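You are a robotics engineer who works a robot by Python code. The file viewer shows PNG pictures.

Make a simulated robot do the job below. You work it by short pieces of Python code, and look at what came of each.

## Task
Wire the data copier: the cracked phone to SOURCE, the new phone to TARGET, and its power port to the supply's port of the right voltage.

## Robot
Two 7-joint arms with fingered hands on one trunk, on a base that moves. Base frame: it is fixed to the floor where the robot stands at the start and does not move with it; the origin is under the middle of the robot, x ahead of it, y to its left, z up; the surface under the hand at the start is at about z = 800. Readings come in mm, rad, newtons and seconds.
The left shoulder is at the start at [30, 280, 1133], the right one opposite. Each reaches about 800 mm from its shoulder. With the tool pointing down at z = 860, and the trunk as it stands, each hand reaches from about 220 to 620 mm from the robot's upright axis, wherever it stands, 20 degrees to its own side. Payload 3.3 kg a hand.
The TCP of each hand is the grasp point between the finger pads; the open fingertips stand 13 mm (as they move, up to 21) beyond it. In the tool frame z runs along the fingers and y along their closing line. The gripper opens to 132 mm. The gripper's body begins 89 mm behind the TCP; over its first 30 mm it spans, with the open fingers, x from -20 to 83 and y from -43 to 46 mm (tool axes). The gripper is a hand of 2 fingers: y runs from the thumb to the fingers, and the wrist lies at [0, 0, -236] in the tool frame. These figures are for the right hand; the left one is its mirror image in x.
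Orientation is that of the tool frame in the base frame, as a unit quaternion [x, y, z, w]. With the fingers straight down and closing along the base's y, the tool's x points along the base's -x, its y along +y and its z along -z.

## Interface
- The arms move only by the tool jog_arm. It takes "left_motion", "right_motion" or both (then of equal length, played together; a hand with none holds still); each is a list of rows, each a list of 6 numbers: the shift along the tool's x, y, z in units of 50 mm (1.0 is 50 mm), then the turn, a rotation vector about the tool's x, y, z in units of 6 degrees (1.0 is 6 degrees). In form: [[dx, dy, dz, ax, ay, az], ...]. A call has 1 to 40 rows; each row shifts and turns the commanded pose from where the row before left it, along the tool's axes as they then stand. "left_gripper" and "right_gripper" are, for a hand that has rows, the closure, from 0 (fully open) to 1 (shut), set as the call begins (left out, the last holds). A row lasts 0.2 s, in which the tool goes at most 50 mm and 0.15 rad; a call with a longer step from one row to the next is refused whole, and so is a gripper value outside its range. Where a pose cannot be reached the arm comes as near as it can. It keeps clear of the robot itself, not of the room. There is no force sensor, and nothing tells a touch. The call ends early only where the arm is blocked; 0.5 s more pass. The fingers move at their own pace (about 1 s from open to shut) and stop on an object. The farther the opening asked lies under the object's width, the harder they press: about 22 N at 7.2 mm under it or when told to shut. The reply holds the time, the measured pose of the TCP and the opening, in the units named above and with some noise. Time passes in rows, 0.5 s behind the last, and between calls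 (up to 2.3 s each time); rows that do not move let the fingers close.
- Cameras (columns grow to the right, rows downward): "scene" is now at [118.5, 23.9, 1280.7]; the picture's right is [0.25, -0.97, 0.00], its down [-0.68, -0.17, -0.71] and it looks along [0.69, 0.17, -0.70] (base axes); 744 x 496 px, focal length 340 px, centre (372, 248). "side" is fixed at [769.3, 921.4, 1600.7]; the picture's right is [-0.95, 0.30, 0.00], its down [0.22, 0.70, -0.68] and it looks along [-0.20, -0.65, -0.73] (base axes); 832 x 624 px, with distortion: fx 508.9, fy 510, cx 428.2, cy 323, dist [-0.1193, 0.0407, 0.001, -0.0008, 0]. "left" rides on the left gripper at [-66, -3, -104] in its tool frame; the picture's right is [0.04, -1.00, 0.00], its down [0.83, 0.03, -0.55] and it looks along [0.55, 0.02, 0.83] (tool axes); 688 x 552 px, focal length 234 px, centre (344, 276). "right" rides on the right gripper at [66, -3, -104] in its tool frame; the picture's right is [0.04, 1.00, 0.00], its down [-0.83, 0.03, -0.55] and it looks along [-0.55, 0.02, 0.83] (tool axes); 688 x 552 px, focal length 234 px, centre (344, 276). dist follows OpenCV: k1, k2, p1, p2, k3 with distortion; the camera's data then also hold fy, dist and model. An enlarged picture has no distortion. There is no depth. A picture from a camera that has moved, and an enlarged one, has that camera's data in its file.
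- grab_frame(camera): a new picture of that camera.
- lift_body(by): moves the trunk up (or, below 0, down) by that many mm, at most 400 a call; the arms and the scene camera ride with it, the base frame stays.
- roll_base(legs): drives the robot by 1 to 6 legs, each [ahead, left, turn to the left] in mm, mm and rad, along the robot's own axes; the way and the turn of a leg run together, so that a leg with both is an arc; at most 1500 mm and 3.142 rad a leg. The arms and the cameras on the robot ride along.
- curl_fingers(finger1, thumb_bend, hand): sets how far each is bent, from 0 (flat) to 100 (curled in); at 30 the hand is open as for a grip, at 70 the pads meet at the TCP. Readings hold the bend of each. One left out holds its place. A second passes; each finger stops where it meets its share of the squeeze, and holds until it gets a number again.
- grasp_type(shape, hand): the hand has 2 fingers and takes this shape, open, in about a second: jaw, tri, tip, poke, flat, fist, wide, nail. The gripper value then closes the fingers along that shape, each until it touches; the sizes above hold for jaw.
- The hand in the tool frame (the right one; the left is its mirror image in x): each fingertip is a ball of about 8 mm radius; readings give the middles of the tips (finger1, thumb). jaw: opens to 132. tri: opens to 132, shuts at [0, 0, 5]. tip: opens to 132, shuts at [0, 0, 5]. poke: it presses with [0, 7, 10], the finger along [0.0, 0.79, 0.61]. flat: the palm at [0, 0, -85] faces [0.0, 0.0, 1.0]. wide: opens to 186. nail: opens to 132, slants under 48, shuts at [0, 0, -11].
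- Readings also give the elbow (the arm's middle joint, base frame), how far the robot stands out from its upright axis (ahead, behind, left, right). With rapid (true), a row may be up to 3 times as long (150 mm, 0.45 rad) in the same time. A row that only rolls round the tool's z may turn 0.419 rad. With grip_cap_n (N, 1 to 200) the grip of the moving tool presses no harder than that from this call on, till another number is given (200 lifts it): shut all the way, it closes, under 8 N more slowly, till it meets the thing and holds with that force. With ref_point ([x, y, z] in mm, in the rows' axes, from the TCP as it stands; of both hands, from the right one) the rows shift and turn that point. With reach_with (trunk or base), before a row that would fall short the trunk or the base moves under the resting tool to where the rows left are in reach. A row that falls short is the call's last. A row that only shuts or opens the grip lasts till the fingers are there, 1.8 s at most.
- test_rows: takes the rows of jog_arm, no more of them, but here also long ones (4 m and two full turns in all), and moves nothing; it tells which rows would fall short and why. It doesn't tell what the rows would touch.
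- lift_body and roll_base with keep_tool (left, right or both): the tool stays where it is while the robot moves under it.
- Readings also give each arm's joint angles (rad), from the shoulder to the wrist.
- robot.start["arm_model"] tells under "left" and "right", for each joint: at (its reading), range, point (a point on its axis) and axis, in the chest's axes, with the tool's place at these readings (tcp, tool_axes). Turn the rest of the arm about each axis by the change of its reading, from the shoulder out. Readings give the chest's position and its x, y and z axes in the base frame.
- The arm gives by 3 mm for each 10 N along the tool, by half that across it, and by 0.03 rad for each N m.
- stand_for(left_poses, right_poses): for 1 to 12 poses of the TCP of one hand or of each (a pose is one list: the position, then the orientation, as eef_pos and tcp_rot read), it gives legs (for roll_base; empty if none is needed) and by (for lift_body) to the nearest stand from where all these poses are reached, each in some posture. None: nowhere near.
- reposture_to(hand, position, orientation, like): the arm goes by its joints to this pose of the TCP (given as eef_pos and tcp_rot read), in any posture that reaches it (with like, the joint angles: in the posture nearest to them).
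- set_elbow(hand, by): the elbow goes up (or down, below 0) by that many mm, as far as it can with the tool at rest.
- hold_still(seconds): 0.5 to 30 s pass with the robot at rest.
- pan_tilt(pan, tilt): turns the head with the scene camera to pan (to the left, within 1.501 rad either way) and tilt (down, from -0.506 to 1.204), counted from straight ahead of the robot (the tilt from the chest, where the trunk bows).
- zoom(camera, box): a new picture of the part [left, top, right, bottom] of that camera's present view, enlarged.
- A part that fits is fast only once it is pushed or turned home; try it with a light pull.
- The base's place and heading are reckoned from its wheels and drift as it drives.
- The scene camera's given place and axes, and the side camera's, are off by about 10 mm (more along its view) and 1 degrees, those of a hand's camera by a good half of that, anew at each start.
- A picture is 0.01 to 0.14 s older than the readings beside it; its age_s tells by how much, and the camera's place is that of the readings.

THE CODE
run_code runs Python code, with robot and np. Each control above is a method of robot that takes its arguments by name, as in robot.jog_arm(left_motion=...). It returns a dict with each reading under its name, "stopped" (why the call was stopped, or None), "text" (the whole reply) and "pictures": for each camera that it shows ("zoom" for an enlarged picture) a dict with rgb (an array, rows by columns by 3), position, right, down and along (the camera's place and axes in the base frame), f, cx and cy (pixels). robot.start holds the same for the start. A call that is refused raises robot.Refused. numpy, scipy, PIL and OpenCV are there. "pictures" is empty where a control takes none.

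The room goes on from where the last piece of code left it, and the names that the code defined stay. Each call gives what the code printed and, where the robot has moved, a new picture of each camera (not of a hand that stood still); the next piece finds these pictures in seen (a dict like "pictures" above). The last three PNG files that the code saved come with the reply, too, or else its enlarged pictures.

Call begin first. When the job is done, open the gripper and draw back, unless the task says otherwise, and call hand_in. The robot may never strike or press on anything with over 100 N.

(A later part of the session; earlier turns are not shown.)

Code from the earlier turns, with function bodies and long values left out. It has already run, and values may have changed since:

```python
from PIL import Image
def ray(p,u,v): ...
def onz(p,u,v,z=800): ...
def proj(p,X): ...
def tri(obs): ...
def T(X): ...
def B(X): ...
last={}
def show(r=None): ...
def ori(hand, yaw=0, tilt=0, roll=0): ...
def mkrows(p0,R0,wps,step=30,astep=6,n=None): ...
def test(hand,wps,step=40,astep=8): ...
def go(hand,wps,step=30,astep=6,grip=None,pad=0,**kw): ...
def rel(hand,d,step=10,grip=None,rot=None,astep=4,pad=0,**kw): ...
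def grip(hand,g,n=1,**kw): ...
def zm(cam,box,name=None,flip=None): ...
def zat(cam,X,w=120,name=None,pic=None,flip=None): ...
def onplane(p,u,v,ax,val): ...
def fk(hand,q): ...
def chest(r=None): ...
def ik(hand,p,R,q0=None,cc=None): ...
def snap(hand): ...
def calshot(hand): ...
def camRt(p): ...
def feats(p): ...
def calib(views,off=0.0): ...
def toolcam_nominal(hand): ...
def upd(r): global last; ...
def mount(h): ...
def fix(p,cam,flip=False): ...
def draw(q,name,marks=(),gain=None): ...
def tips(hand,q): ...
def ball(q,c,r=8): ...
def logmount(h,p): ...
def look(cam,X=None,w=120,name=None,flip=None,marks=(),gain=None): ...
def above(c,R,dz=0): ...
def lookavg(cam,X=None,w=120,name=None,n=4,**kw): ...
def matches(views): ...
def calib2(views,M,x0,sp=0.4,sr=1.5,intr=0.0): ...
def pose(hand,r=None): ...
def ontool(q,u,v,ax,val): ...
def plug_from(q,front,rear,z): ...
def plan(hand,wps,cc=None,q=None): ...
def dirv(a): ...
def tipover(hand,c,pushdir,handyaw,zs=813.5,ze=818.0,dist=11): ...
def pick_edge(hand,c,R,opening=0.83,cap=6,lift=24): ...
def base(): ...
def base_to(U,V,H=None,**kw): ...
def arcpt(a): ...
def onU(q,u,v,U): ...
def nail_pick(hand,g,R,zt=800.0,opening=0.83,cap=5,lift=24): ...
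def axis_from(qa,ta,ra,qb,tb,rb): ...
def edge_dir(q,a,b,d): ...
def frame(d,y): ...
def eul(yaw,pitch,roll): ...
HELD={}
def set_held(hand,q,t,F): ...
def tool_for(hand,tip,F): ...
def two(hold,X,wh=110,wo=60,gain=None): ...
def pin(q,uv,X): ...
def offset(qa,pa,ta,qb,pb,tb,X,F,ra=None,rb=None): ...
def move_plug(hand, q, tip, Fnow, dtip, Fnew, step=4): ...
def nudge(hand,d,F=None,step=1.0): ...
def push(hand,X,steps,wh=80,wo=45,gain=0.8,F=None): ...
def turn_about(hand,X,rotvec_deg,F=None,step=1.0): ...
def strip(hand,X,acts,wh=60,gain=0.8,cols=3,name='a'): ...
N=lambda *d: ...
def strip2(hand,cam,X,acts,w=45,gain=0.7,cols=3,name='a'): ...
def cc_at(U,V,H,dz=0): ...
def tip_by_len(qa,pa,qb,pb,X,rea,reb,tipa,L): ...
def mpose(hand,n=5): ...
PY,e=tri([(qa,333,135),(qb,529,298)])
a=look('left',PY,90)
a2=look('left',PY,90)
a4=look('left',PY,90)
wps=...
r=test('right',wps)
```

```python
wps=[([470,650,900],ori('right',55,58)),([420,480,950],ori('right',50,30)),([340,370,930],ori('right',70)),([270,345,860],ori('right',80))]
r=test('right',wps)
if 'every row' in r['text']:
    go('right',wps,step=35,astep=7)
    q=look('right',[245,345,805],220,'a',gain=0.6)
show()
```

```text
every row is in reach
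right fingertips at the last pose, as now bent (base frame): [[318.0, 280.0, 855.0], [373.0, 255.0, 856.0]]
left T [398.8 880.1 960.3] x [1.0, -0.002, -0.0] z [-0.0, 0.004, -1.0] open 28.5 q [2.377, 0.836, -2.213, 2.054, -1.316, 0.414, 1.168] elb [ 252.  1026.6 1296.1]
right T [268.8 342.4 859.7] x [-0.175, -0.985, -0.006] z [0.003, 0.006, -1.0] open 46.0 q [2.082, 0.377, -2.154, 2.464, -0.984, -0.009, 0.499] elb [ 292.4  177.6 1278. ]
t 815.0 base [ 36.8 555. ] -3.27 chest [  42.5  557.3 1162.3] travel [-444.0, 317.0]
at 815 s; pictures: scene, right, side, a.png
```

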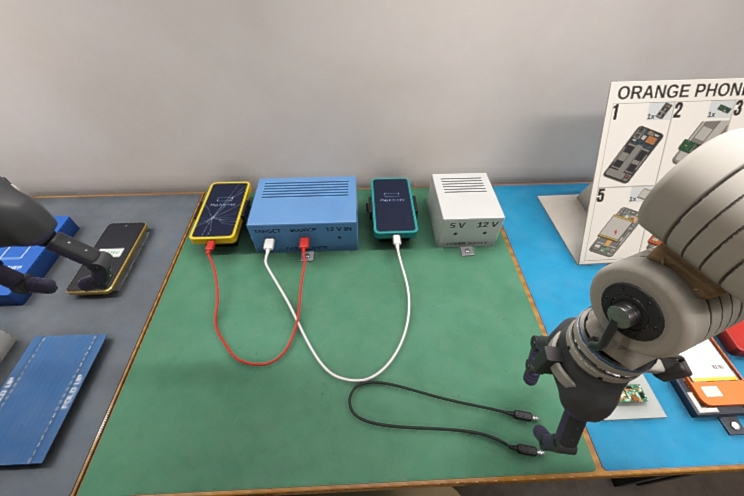

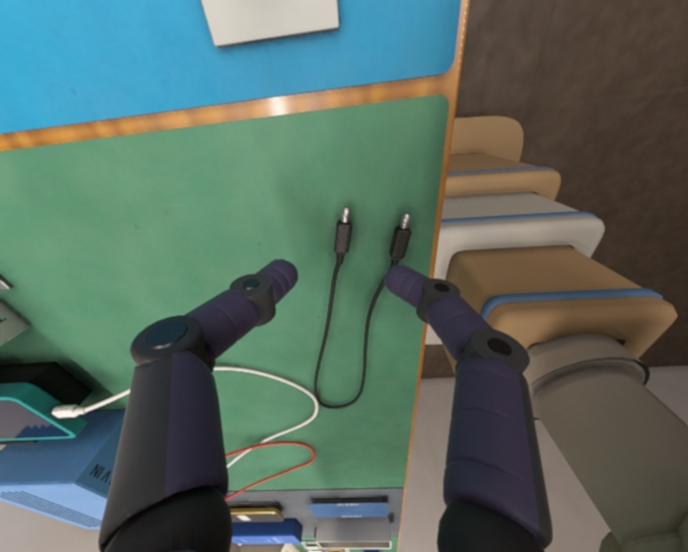

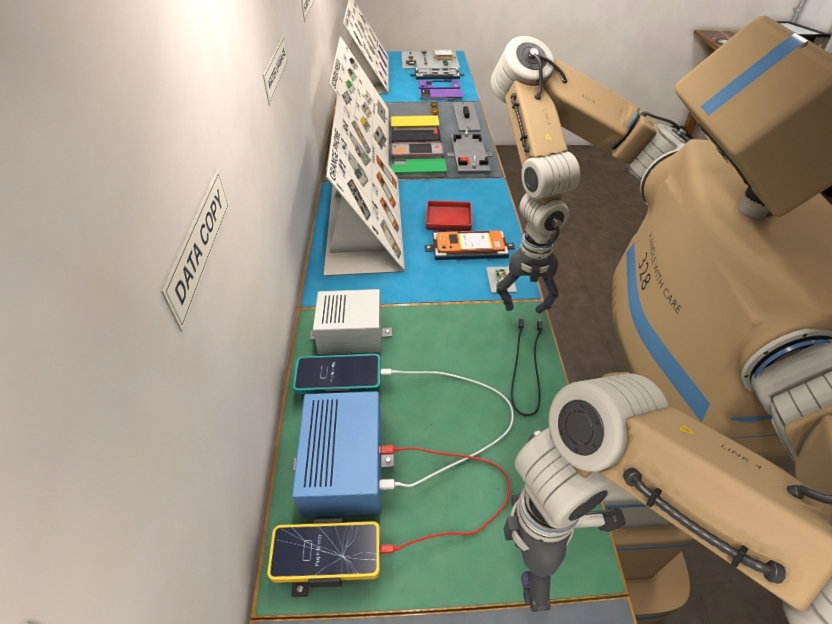

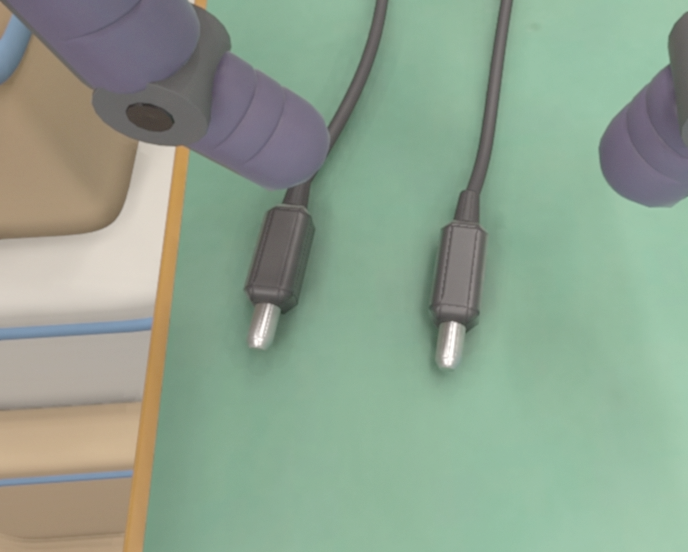

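```python
c,yw=plug_from(q,(454,308),(464,228),811)
c_o,yw_o=plug_from(q,(268,289),(288,210),811)
print(np.linalg.norm(onz(q,431,300,z=807)-onz(q,479,303,z=807)), onz(q,447,369,z=805.5))
R=ori('right',yw+180)
grip('right',0.83,n=3)
q=pick_edge('right',[c[0],c[1],808.5],R,opening=0.83,cap=6,lift=15)
```

```text
front [268.2 332.1 811. ] rear [272.8 350.6 811. ] len 19.1 yaw -104.0
front [229.4 341.2 811. ] rear [233.7 360.1 811. ] len 19.3 yaw -102.7
10.442757055714546 [265.4 321.2 805.5]
7.6 [[-0.7, 14.4, 5.1], [0.2, -9.2, 3.2]]
7.4
at 821 s; pictures: scene, right, side, a.png, b.png
```

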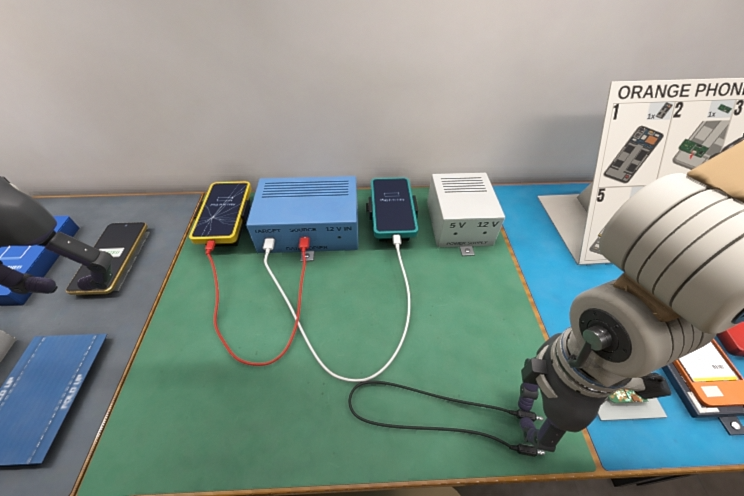

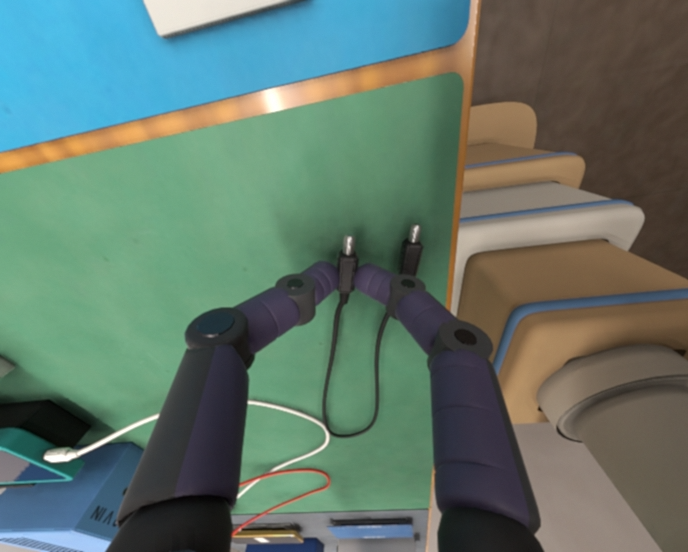

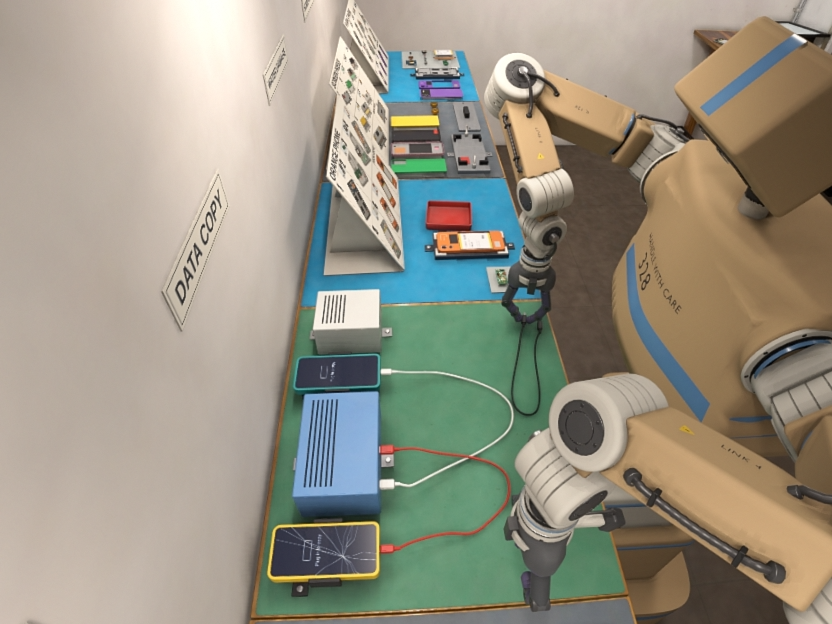

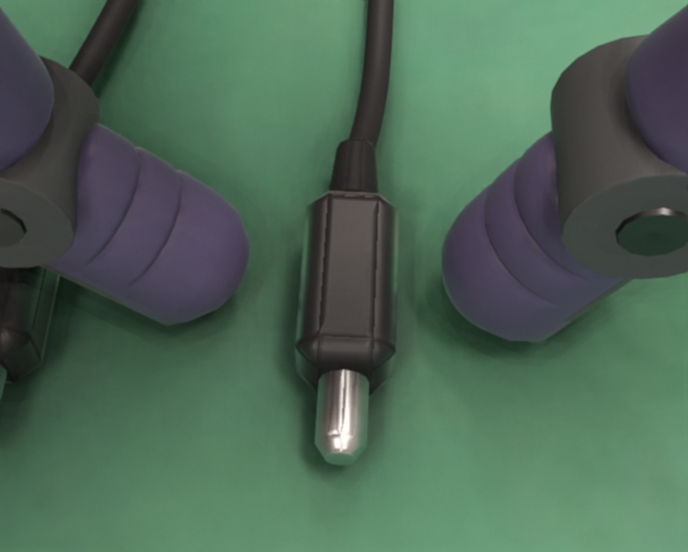

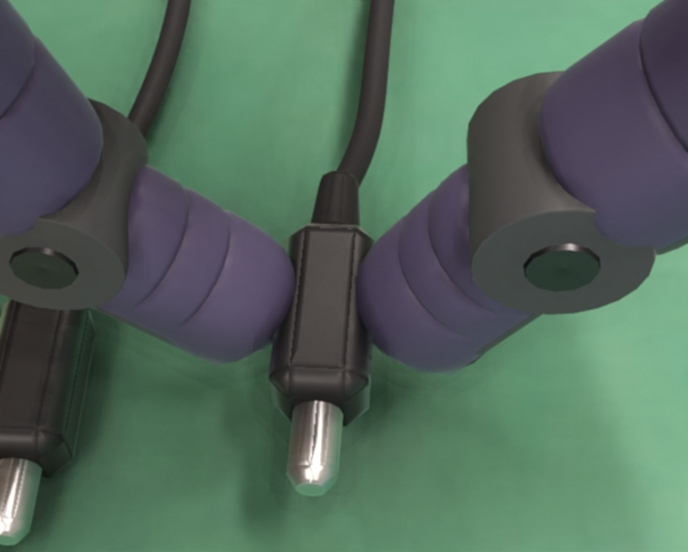

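```python
wps=[([350,345,830],ori('right',115)),([450,400,830],ori('right',170))]
r=test('right',wps)
if 'every row' in r['text']:
    go('right',wps,step=14,astep=6)
    go('right',[([450,400,814.5],ori('right',170))],step=5)
    grip('right',0.83,n=4)
    rel('right',[0,0,45],step=15)
    qa=look('right',[450,400,805],220,'a',gain=0.7)
    wps=[([340,360,880],ori('right',120)),([240,352,850],ori('right',78))]
    r=test('right',wps)
    if 'every row' in r['text']:
        go('right',wps,step=30,astep=8)
        q=look('right',[235,352,805],220,'b',gain=0.7)
show()
```

```text
every row is in reach
right fingertips at the last pose, as now bent (base frame): [[528.0, 265.0, 824.0], [538.0, 286.0, 825.0]]
right hand would fall short: row 13 (row 13: joint 4 at its end (1 is at the shoulder); short by 8.0 mm and 0.052 rad; the last pose is in reach with the trunk moved by 50.0 mm; with reach_with the robot looks for a place from which the rows are in reach)
right fingertips at the last pose, as now bent (base frame): [[302.0, 293.0, 846.0], [337.0, 276.0, 845.0]]
left T [398.9 880.4 960.2] x [1.0, 0.0, -0.0] z [-0.0, 0.002, -1.0] open 28.5 q [2.386, 0.836, -2.211, 2.056, -1.319, 0.419, 1.169] elb [ 248.  1027.1 1298.1]
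right T [447.2 401.6 859.3] x [0.984, -0.177, 0.003] z [0.002, -0.004, -1.0] open 23.8 q [1.981, 0.093, -2.189, 1.532, -1.002, 0.386, -1.587] elb [ 320.6  255.7 1253.1]
t 829.4 base [ 36.8 555. ] -3.27 chest [  43.6  558.7 1159.7] travel [-444.0, 317.0]
at 829 s; pictures: scene, right, side, a.png
```

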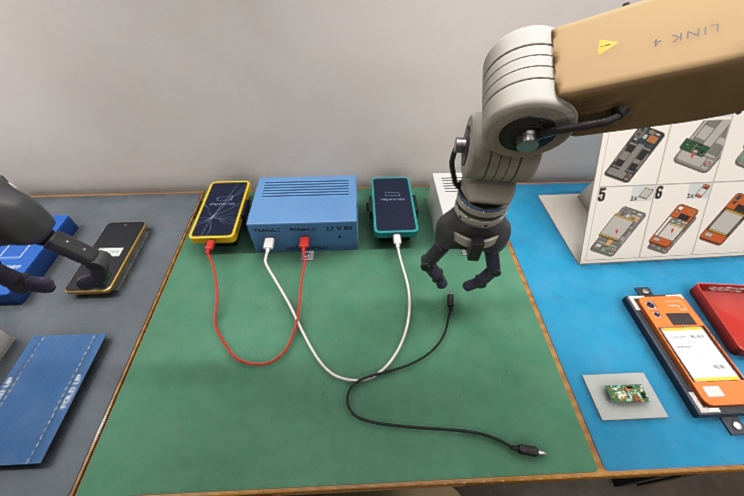

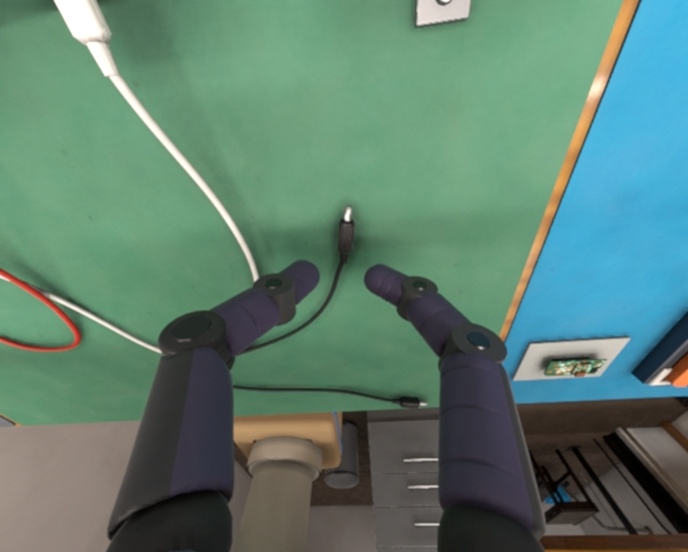

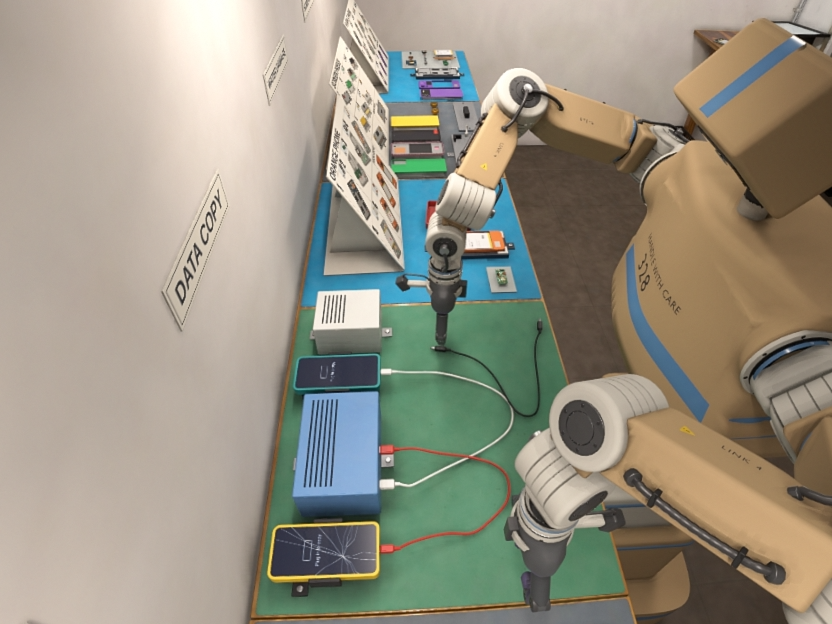

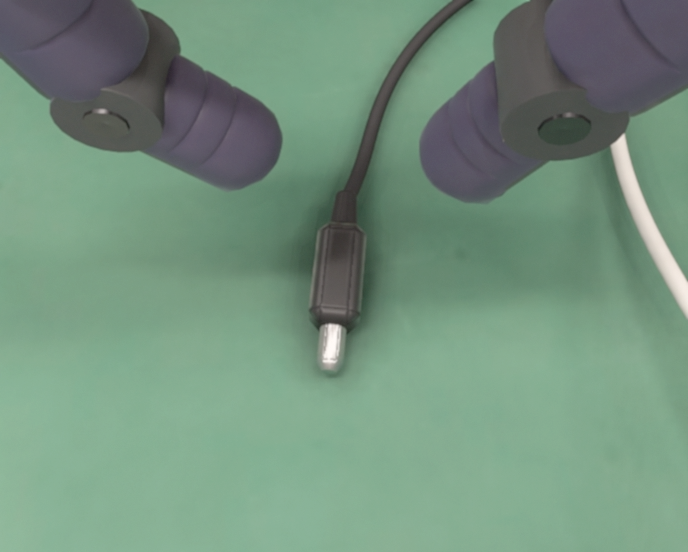

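```python
go('right',[([400,380,900],ori('right',140))],step=30,astep=8)
base_to(-20,555,None)
wps=[([300,360,890],ori('right',110)),([235,352,850],ori('right',78))]
r=test('right',wps+[([231,351,813],ori('right',78))])
if 'every row' in r['text']:
    go('right',wps,step=30,astep=8)
    q=look('right',[235,352,805],220,'b',gain=0.7)
show()
```

```text
base [-25.4 556.8  -3.3]
every row is in reach
right fingertips at the last pose, as now bent (base frame): [[292.0, 294.0, 807.0], [327.0, 277.0, 807.0]]
left T [342.4 879.8 959.7] x [1.0, -0.002, 0.002] z [0.002, 0.002, -1.0] open 28.5 q [2.393, 0.834, -2.21, 2.053, -1.326, 0.428, 1.164] elb [ 192.5 1024.2 1294.2]
right T [233.1 352.  848.4] x [-0.204, -0.979, -0.003] z [0.003, 0.003, -1.0] open 23.8 q [1.915, 0.415, -1.96, 2.358, -1.189, 0.014, 0.466] elb [ 248.7  164.5 1230.2]
t 834.8 base [-25.2 556.7] -3.27 chest [ -14.4  556.7 1156.3] travel [-442.0, 319.0]
at 835 s; pictures: scene, right, left, side, b.png
```

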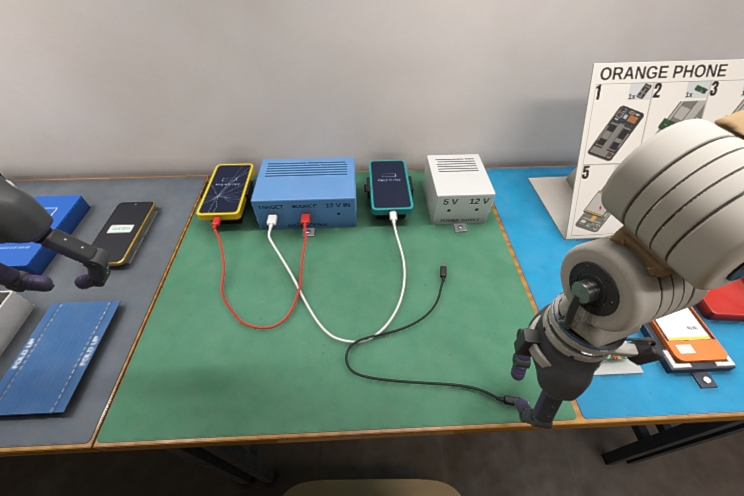

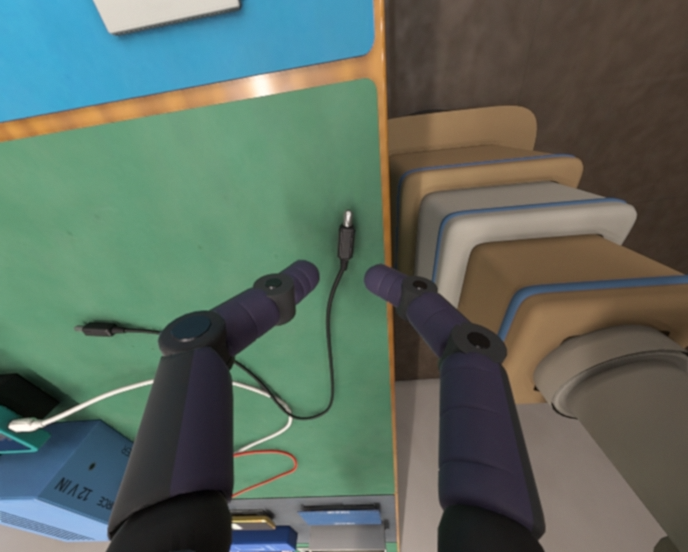

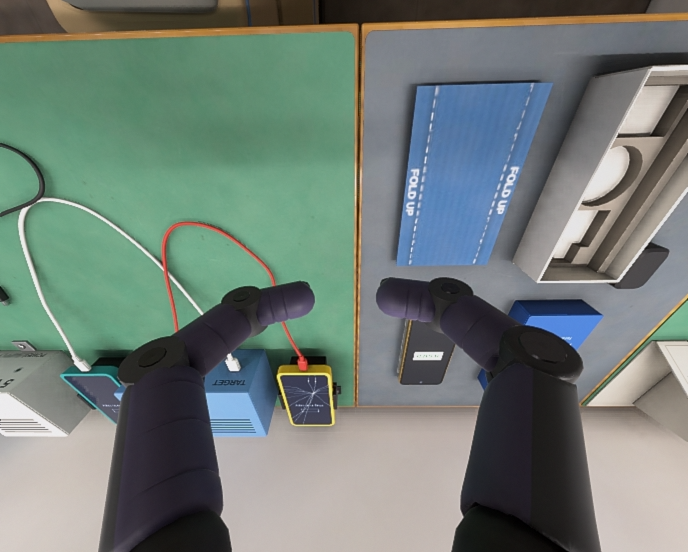

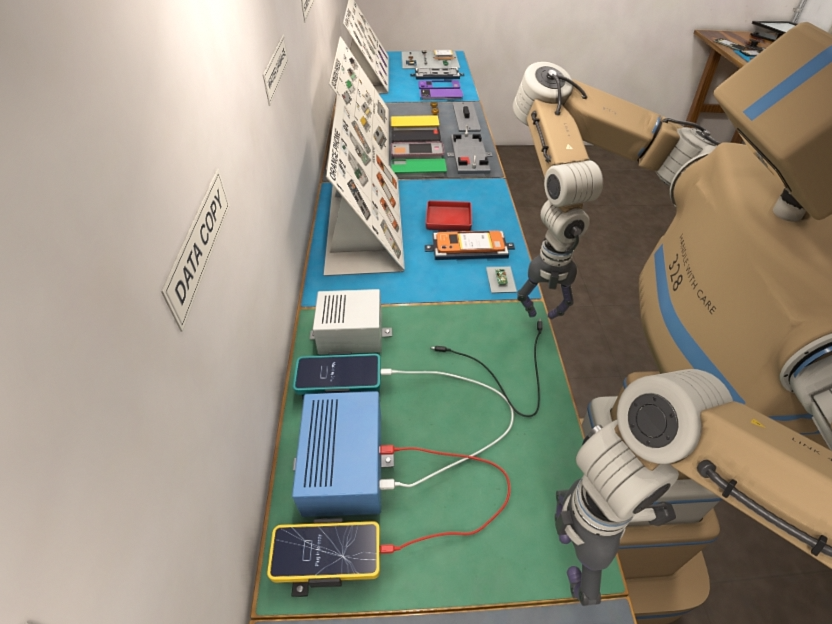

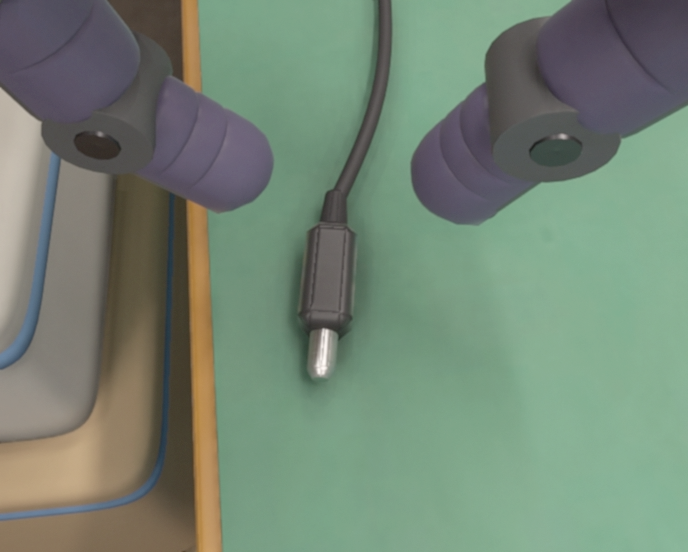

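```python
c,yw=plug_from(q,(324,311),(332,228),810.5)
R=ori('right',yw+180)
q=pick_edge('right',[c[0],c[1],808.5],R,opening=0.83,cap=6,lift=15)
wps=[([310,320,830],ori('right',115)),([420,315,830],ori('right',170))]
r=test('right',wps)
if 'every row' in r['text'] and last['right_opening']>5:
    go('right',wps,step=14,astep=6)
    go('right',[([420,315,814.5],ori('right',170))],step=5)
    grip('right',0.83,n=4)
    rel('right',[0,0,55],step=15)
    qa=look('right',[420,315,805],300,'c',gain=0.7)
```

```text
front [229.3 342.6 810.5] rear [233.8 360.8 810.5] len 18.7 yaw -103.7
8.1 [[-0.1, 8.0, 4.8], [0.2, -14.9, 4.4]]
6.2
every row is in reach
right fingertips at the last pose, as now bent (base frame): [[481.0, 195.0, 826.0], [491.0, 216.0, 826.0]]
at 848 s; pictures: scene, right, side, a.png, b.png, c.png
```

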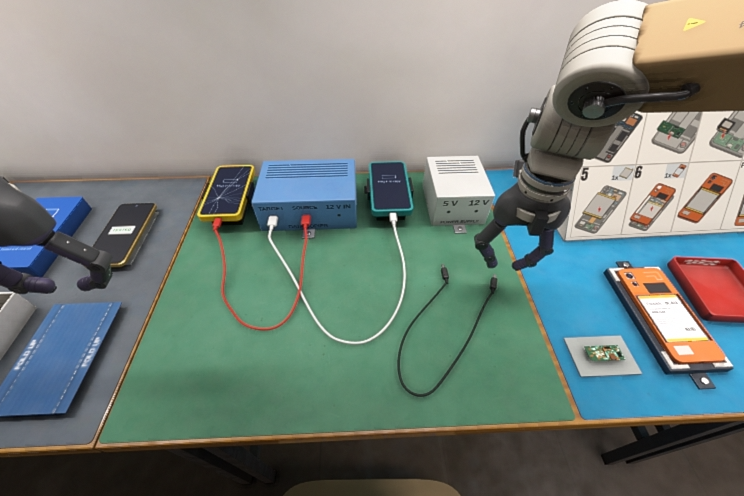

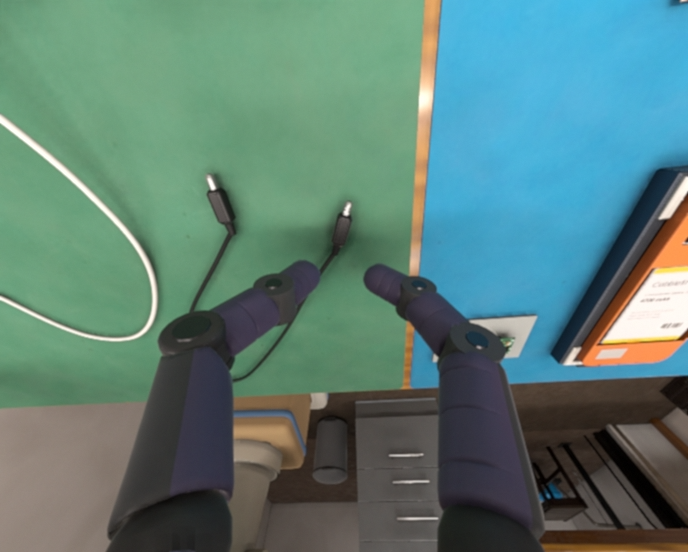

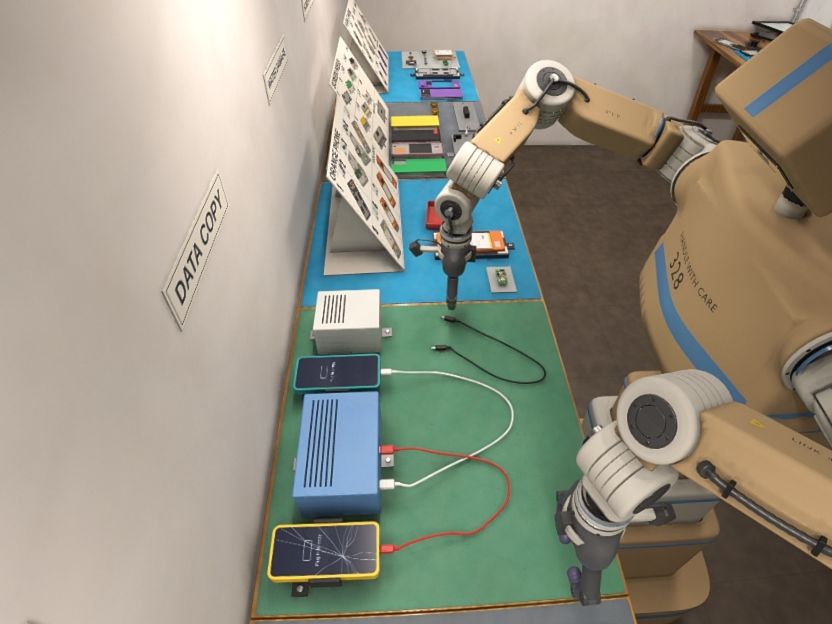

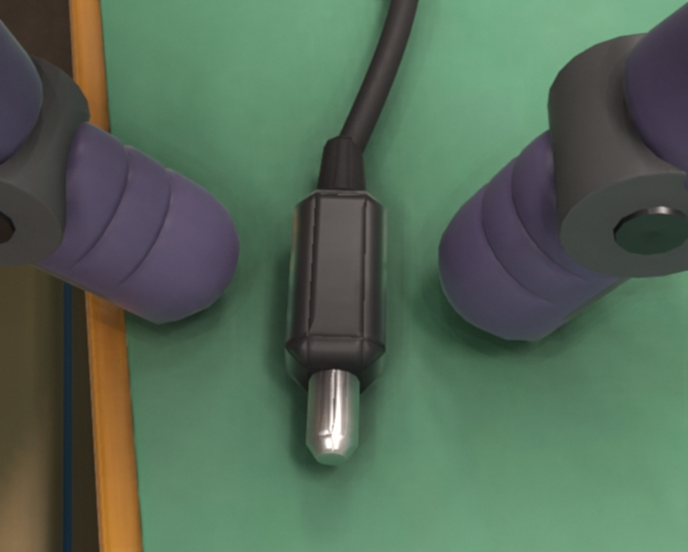

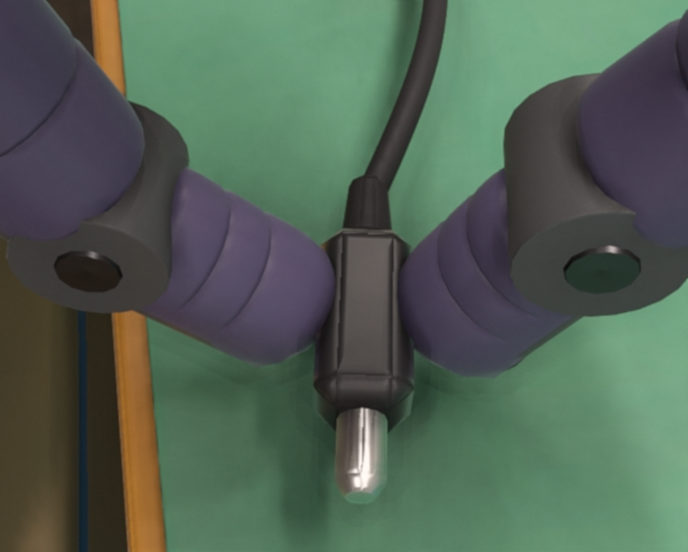

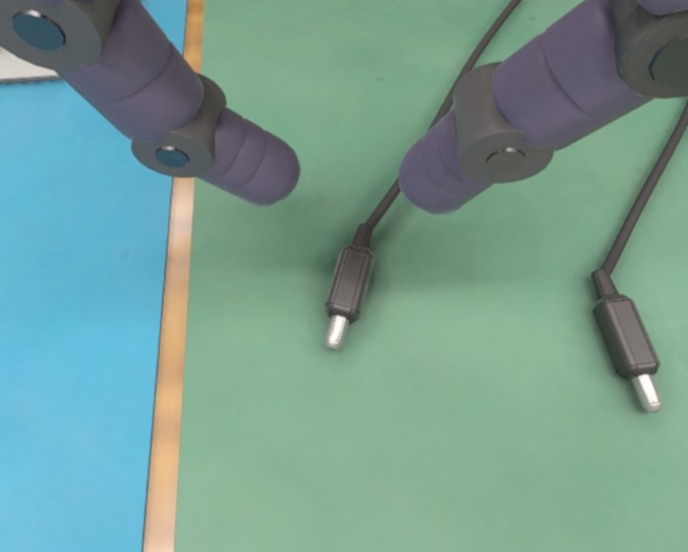

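```python
go('right',[([400,330,930],ori('right',120)),([380,360,940],ori('right',40)),([380,380,940],ori('right',0))],step=30,astep=9)
base_to(-25,556.7,15)
base_to(30,582,None)
upd(robot.grasp_type(shape='nail',hand='right'))
wps=[([440,410,900],ori('right',-12)),([449,400,850],ori('right',-12))]
r=test('right',wps)
if 'every row' in r['text']:
    go('right',wps,step=25,grip=0.83,pad=1)
q=look('right',[449,400,805],150,'a',gain=0.7)
show()
```

```text
Traceback (most recent call last):
  File "code165", line 1, in <module>
    go('right',[([400,330,930],ori('right',120)),([380,360,940],ori('right',40)),([380,380,940],ori('right',0))],step=30,astep=9)
    ~~^^^^^^^^^^^^^^^^^^^^^^^^^^^^^^^^^^^^^^^^^^^^^^^^^^^^^^^^^^^^^^^^^^^^^^^^^^^^^^^^^^^^^^^^^^^^^^^^^^^^^^^^^^^^^^^^^^^^^^^^^^^
  File "code6", line 29, in go
    r=upd(robot.jog_arm(**a,**kw))
          ~~~~~~~~~~~~~^^^^^^^^^^
Refused: row 7 steps farther than a row can; nothing moved
at 848 s; pictures: scene, side
```

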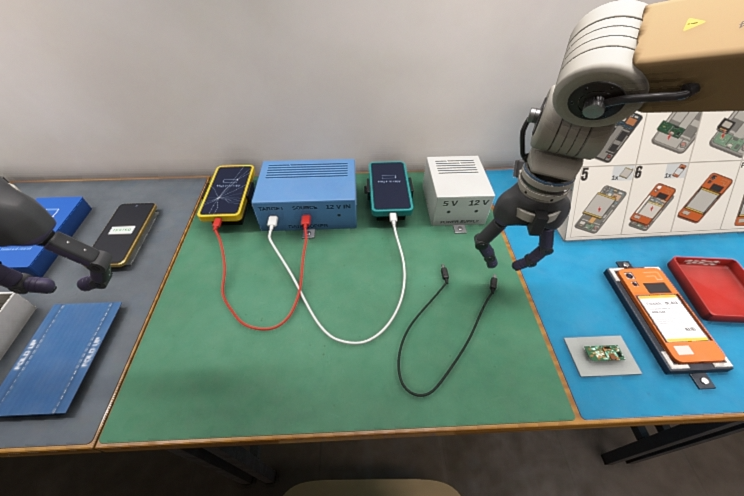

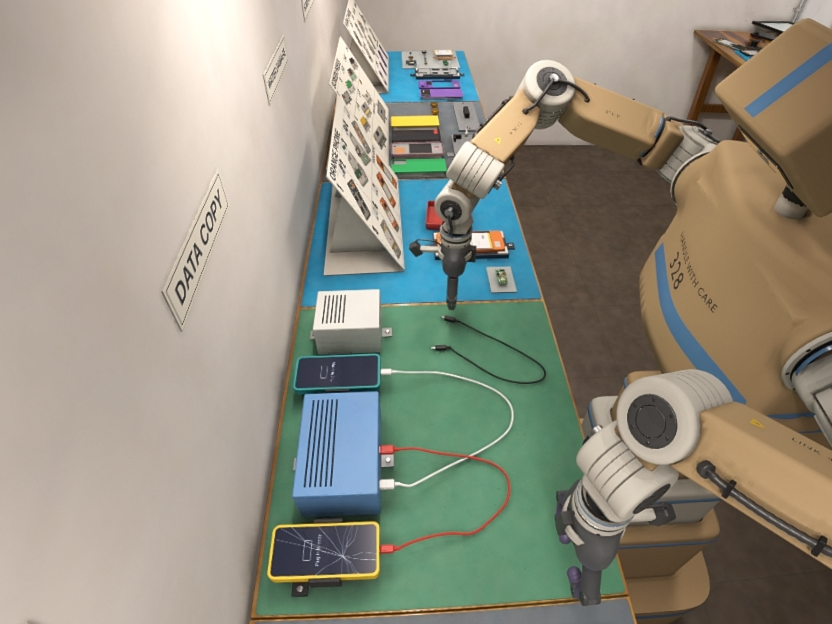

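```python
go('right',[([400,330,930],ori('right',120)),([380,360,940],ori('right',40)),([380,380,940],ori('right',0))],step=30,astep=8)
base_to(-25,556.7,15)
base_to(28,582,None)
upd(robot.grasp_type(shape='nail',hand='right'))
wps=[([440,410,900],ori('right',-2)),([449,400,850],ori('right',-2))]
r=test('right',wps)
if 'every row' in r['text']:
    go('right',wps,step=25,grip=0.83,pad=1)
q=look('right',[449,400,805],150,'a',gain=0.7)
show()
```

```text
base [-21.2 561.4  14.7]
base [ 23.5 578.3  14.7]
every row is in reach
right fingertips at the last pose, as now bent (base frame): [[553.0, 347.0, 844.0], [513.0, 208.0, 844.0]]
left T [272.2 998.4 961.4] x [0.951, 0.31, 0.002] z [0.001, 0.002, -1.0] open 28.5 q [2.388, 0.836, -2.211, 2.054, -1.323, 0.422, 1.166] elb [  84.2 1090.9 1296. ]
right T [448.3 400.3 849.6] x [-0.999, 0.034, 0.0] z [0.0, 0.0, -1.0] open 23.0 q [1.951, 0.665, -2.094, 1.976, -1.187, 0.126, 1.555] elb [ 391.2  220.9 1229. ]
t 859.3 base [ 23.4 578.2] 14.67 chest [  33.7  579.6 1158.8] travel [-442.0, 319.0]
at 859 s; pictures: scene, right, left, side, a.png
```

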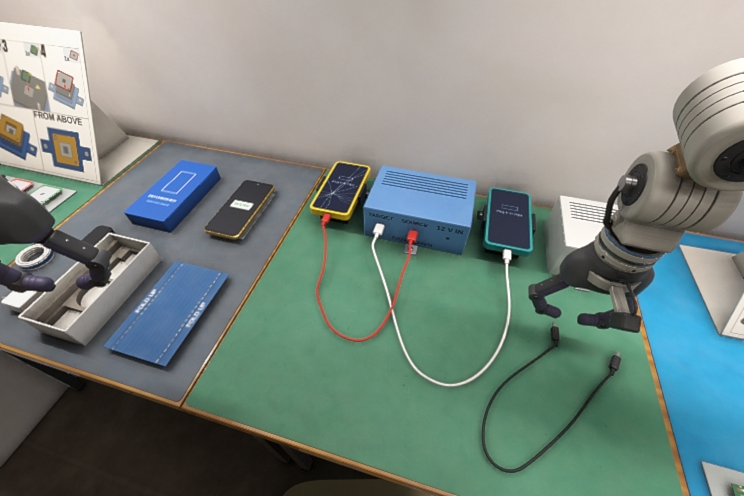

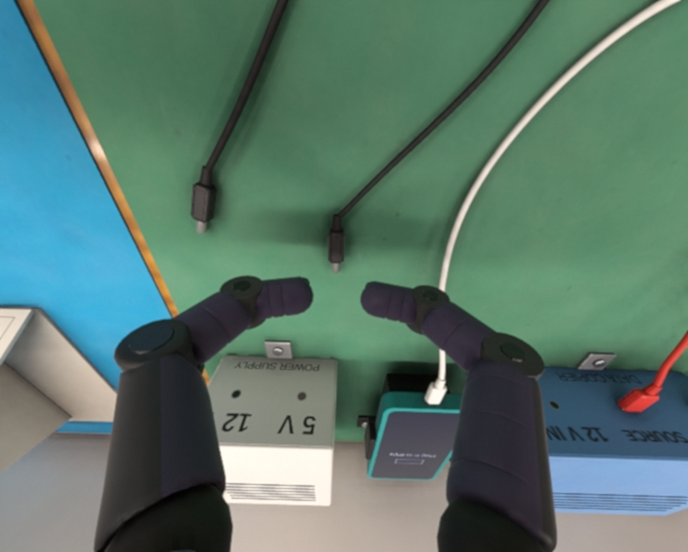

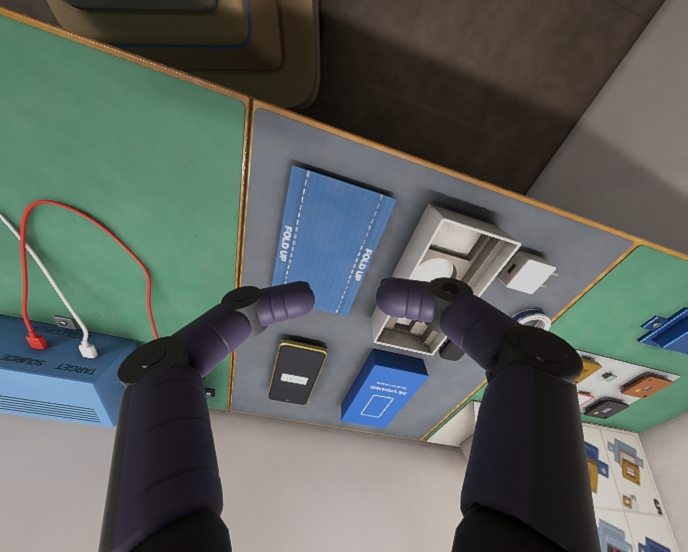

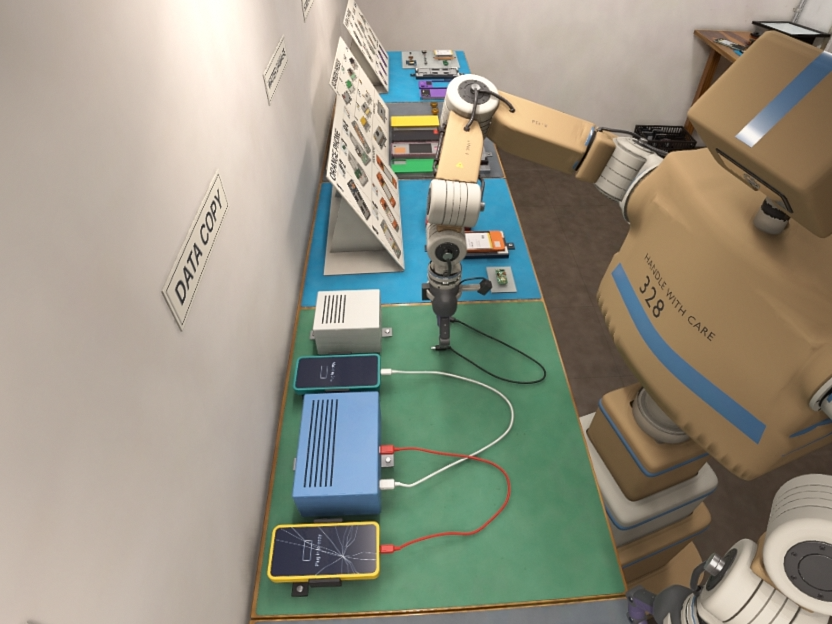

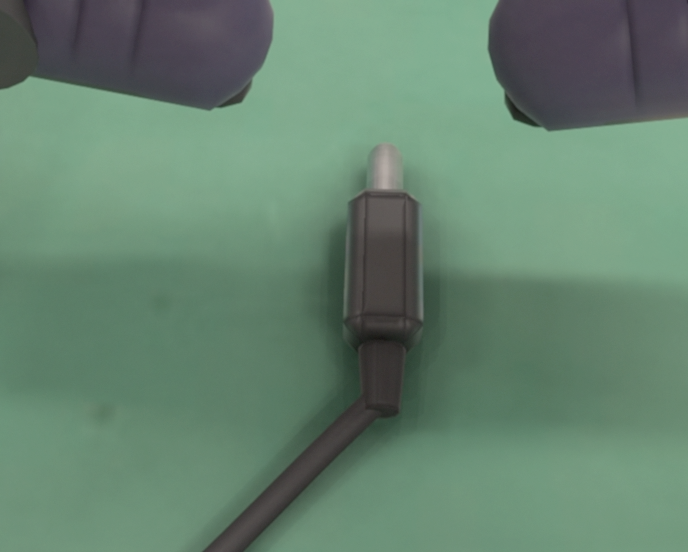

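```python
def nail_pick2(hand,g,yw,zt=795.5,cap=12,lift=36):
    R=ori(hand,yw)
    go(hand,[([g[0],g[1],822],R),([g[0],g[1],812],R)],step=12)
    p=mpose(hand)
    rel(hand,[g[0]-p[0],g[1]-p[1],zt-p[2]],step=3.5)
    print(mpose(hand),last[hand+'_fingertips'])
    grip(hand,1.0,n=7,grip_cap_n=6)
    print(mpose(hand),last[hand+'_opening'],last[hand+'_fingertips'])
    grip(hand,1.0,n=4,grip_cap_n=cap)
    look(hand,[g[0],g[1],804],150,'a',gain=0.7)
    rel(hand,[0,0,lift],step=6)
    print(mpose(hand),last[hand+'_opening'],last[hand+'_fingertips'])
    return look(hand,pose(hand)[0]+[0,0,8],150,'b',gain=0.7)
c,yw=plug_from(q,(385,197),(384,317),810.5)
fr=onz(q,385,191,z=809); g=c+dirv(yw)*((fr-c)@dirv(yw)-13.5); print(g,yw)
q=nail_pick2('right',g,yw,zt=796)
```

```text
front [459.1 394.2 810.5] rear [440.3 394.5 810.5] len 18.8 yaw -0.7
[447.5 394.4 810.5] -0.7262269115788157
[448.9 394.8 798.3] [[0.1, 18.9, -10.8], [0.7, -20.0, -11.2]]
[448.9 394.9 798.4] 8.1 [[0.1, 9.5, -11.6], [-0.2, -13.2, -11.9]]
[447.5 394.9 831.5] 6.9 [[-0.1, 9.9, -11.3], [-0.1, -11.7, -12.2]]
at 867 s; pictures: scene, right, side, a.png, b.png
```

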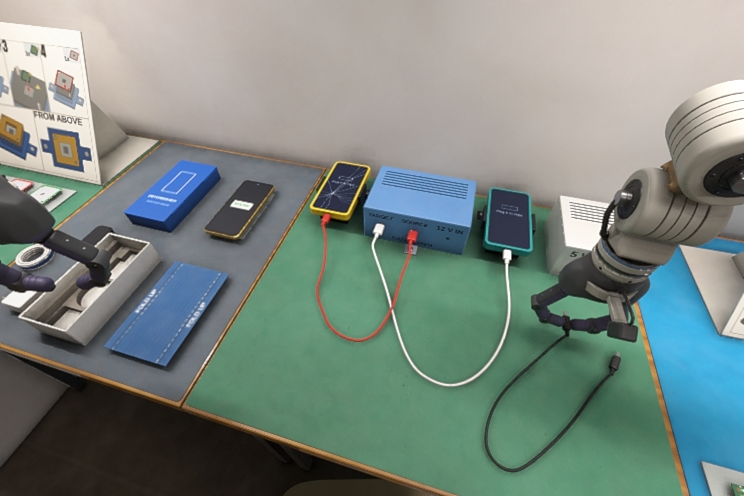

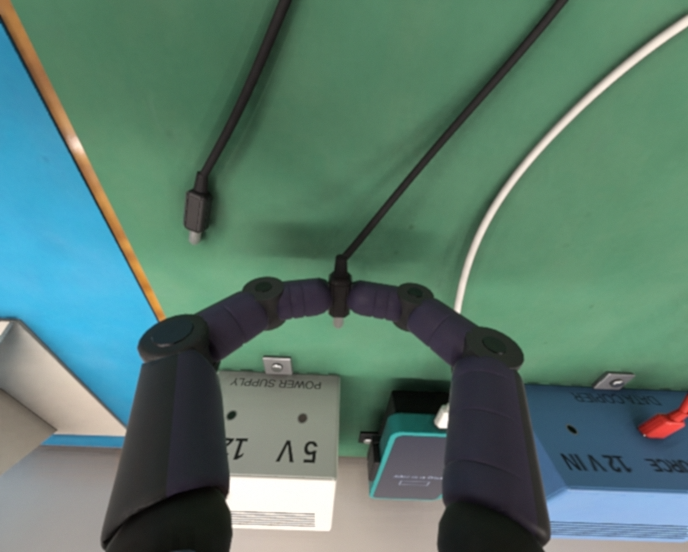

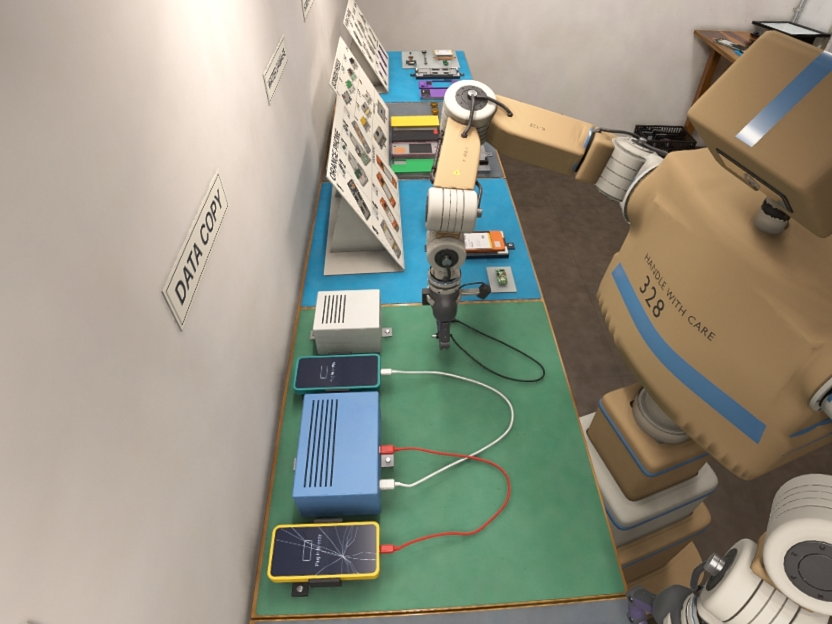

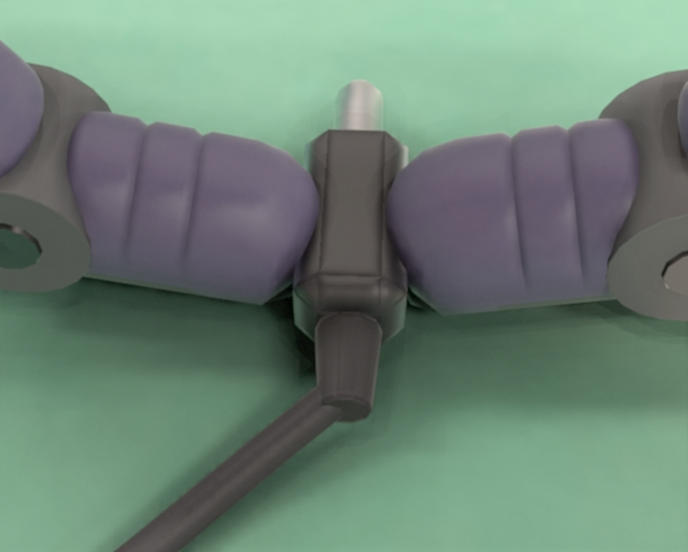

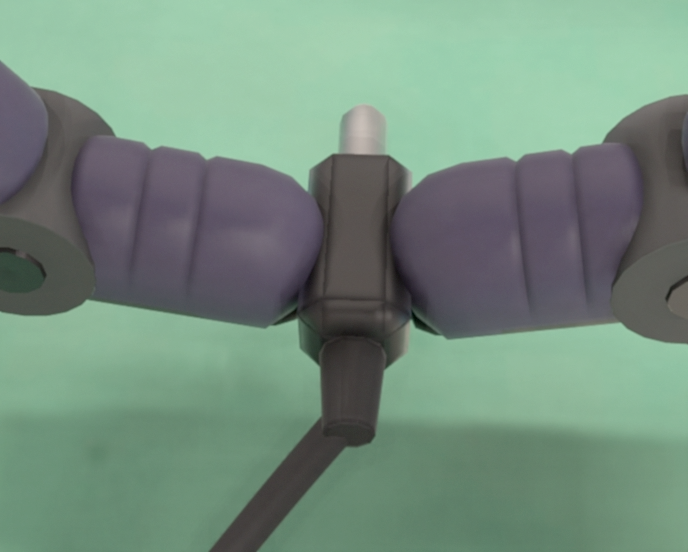

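```python
PI=np.array([577,581,840.])
HELD['right']=(np.array([-23.5,-1.0,-7.5]),None)
RR=ori('right',-1.2,1.5)
wps=[([450,410,865],RR),([470,560,865],RR),([520,581,840],RR)]
r=test('right',wps+[([568,581,833],RR)])
if 'every row' in r['text']: go('right',wps,step=15,astep=4)
upd(robot.grasp_type(shape='jaw',hand='left'))
RL=ori('left',-46,58)
wps=[([370,860,950],ori('left',-20,25)),([450,715,900],RL),([462,700,865],RL)]
r=test('left',wps)
if 'every row' in r['text']:
    go('left',wps,step=30,grip=0.62)
qa=look('right',PI+[-12,0,0],130,'a',gain=0.7); qb=look('left',PI+[-20,0,0],80,'b',gain=0.8)
show()
```

```text
every row is in reach
right fingertips at the last pose, as now bent (base frame): [[695.0, 435.0, 846.0], [689.0, 414.0, 847.0]]
every row is in reach
left fingertips at the last pose, as now bent (base frame): [[559.0, 526.0, 860.0], [685.0, 599.0, 861.0]]
left T [462.  700.8 862.7] x [0.368, -0.384, 0.847] z [0.589, -0.609, -0.532] open 51.0 q [1.524, 0.545, -2.051, 1.869, -0.04, -0.309, -0.075] elb [ 198.7 1045.3 1122.7]
right T [518.1 581.2 841.7] x [-0.999, 0.02, -0.026] z [0.026, 0.001, -1.0] open 6.9 q [1.838, -0.019, -2.149, 1.124, -1.124, 0.422, 1.456] elb [ 389.6  413.8 1207.9]
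t 877.2 base [ 23.4 578.2] 14.67 chest [  35.3  581.5 1156.8] travel [-442.0, 319.0]
at 877 s; pictures: scene, right, left, side, a.png, b.png
```

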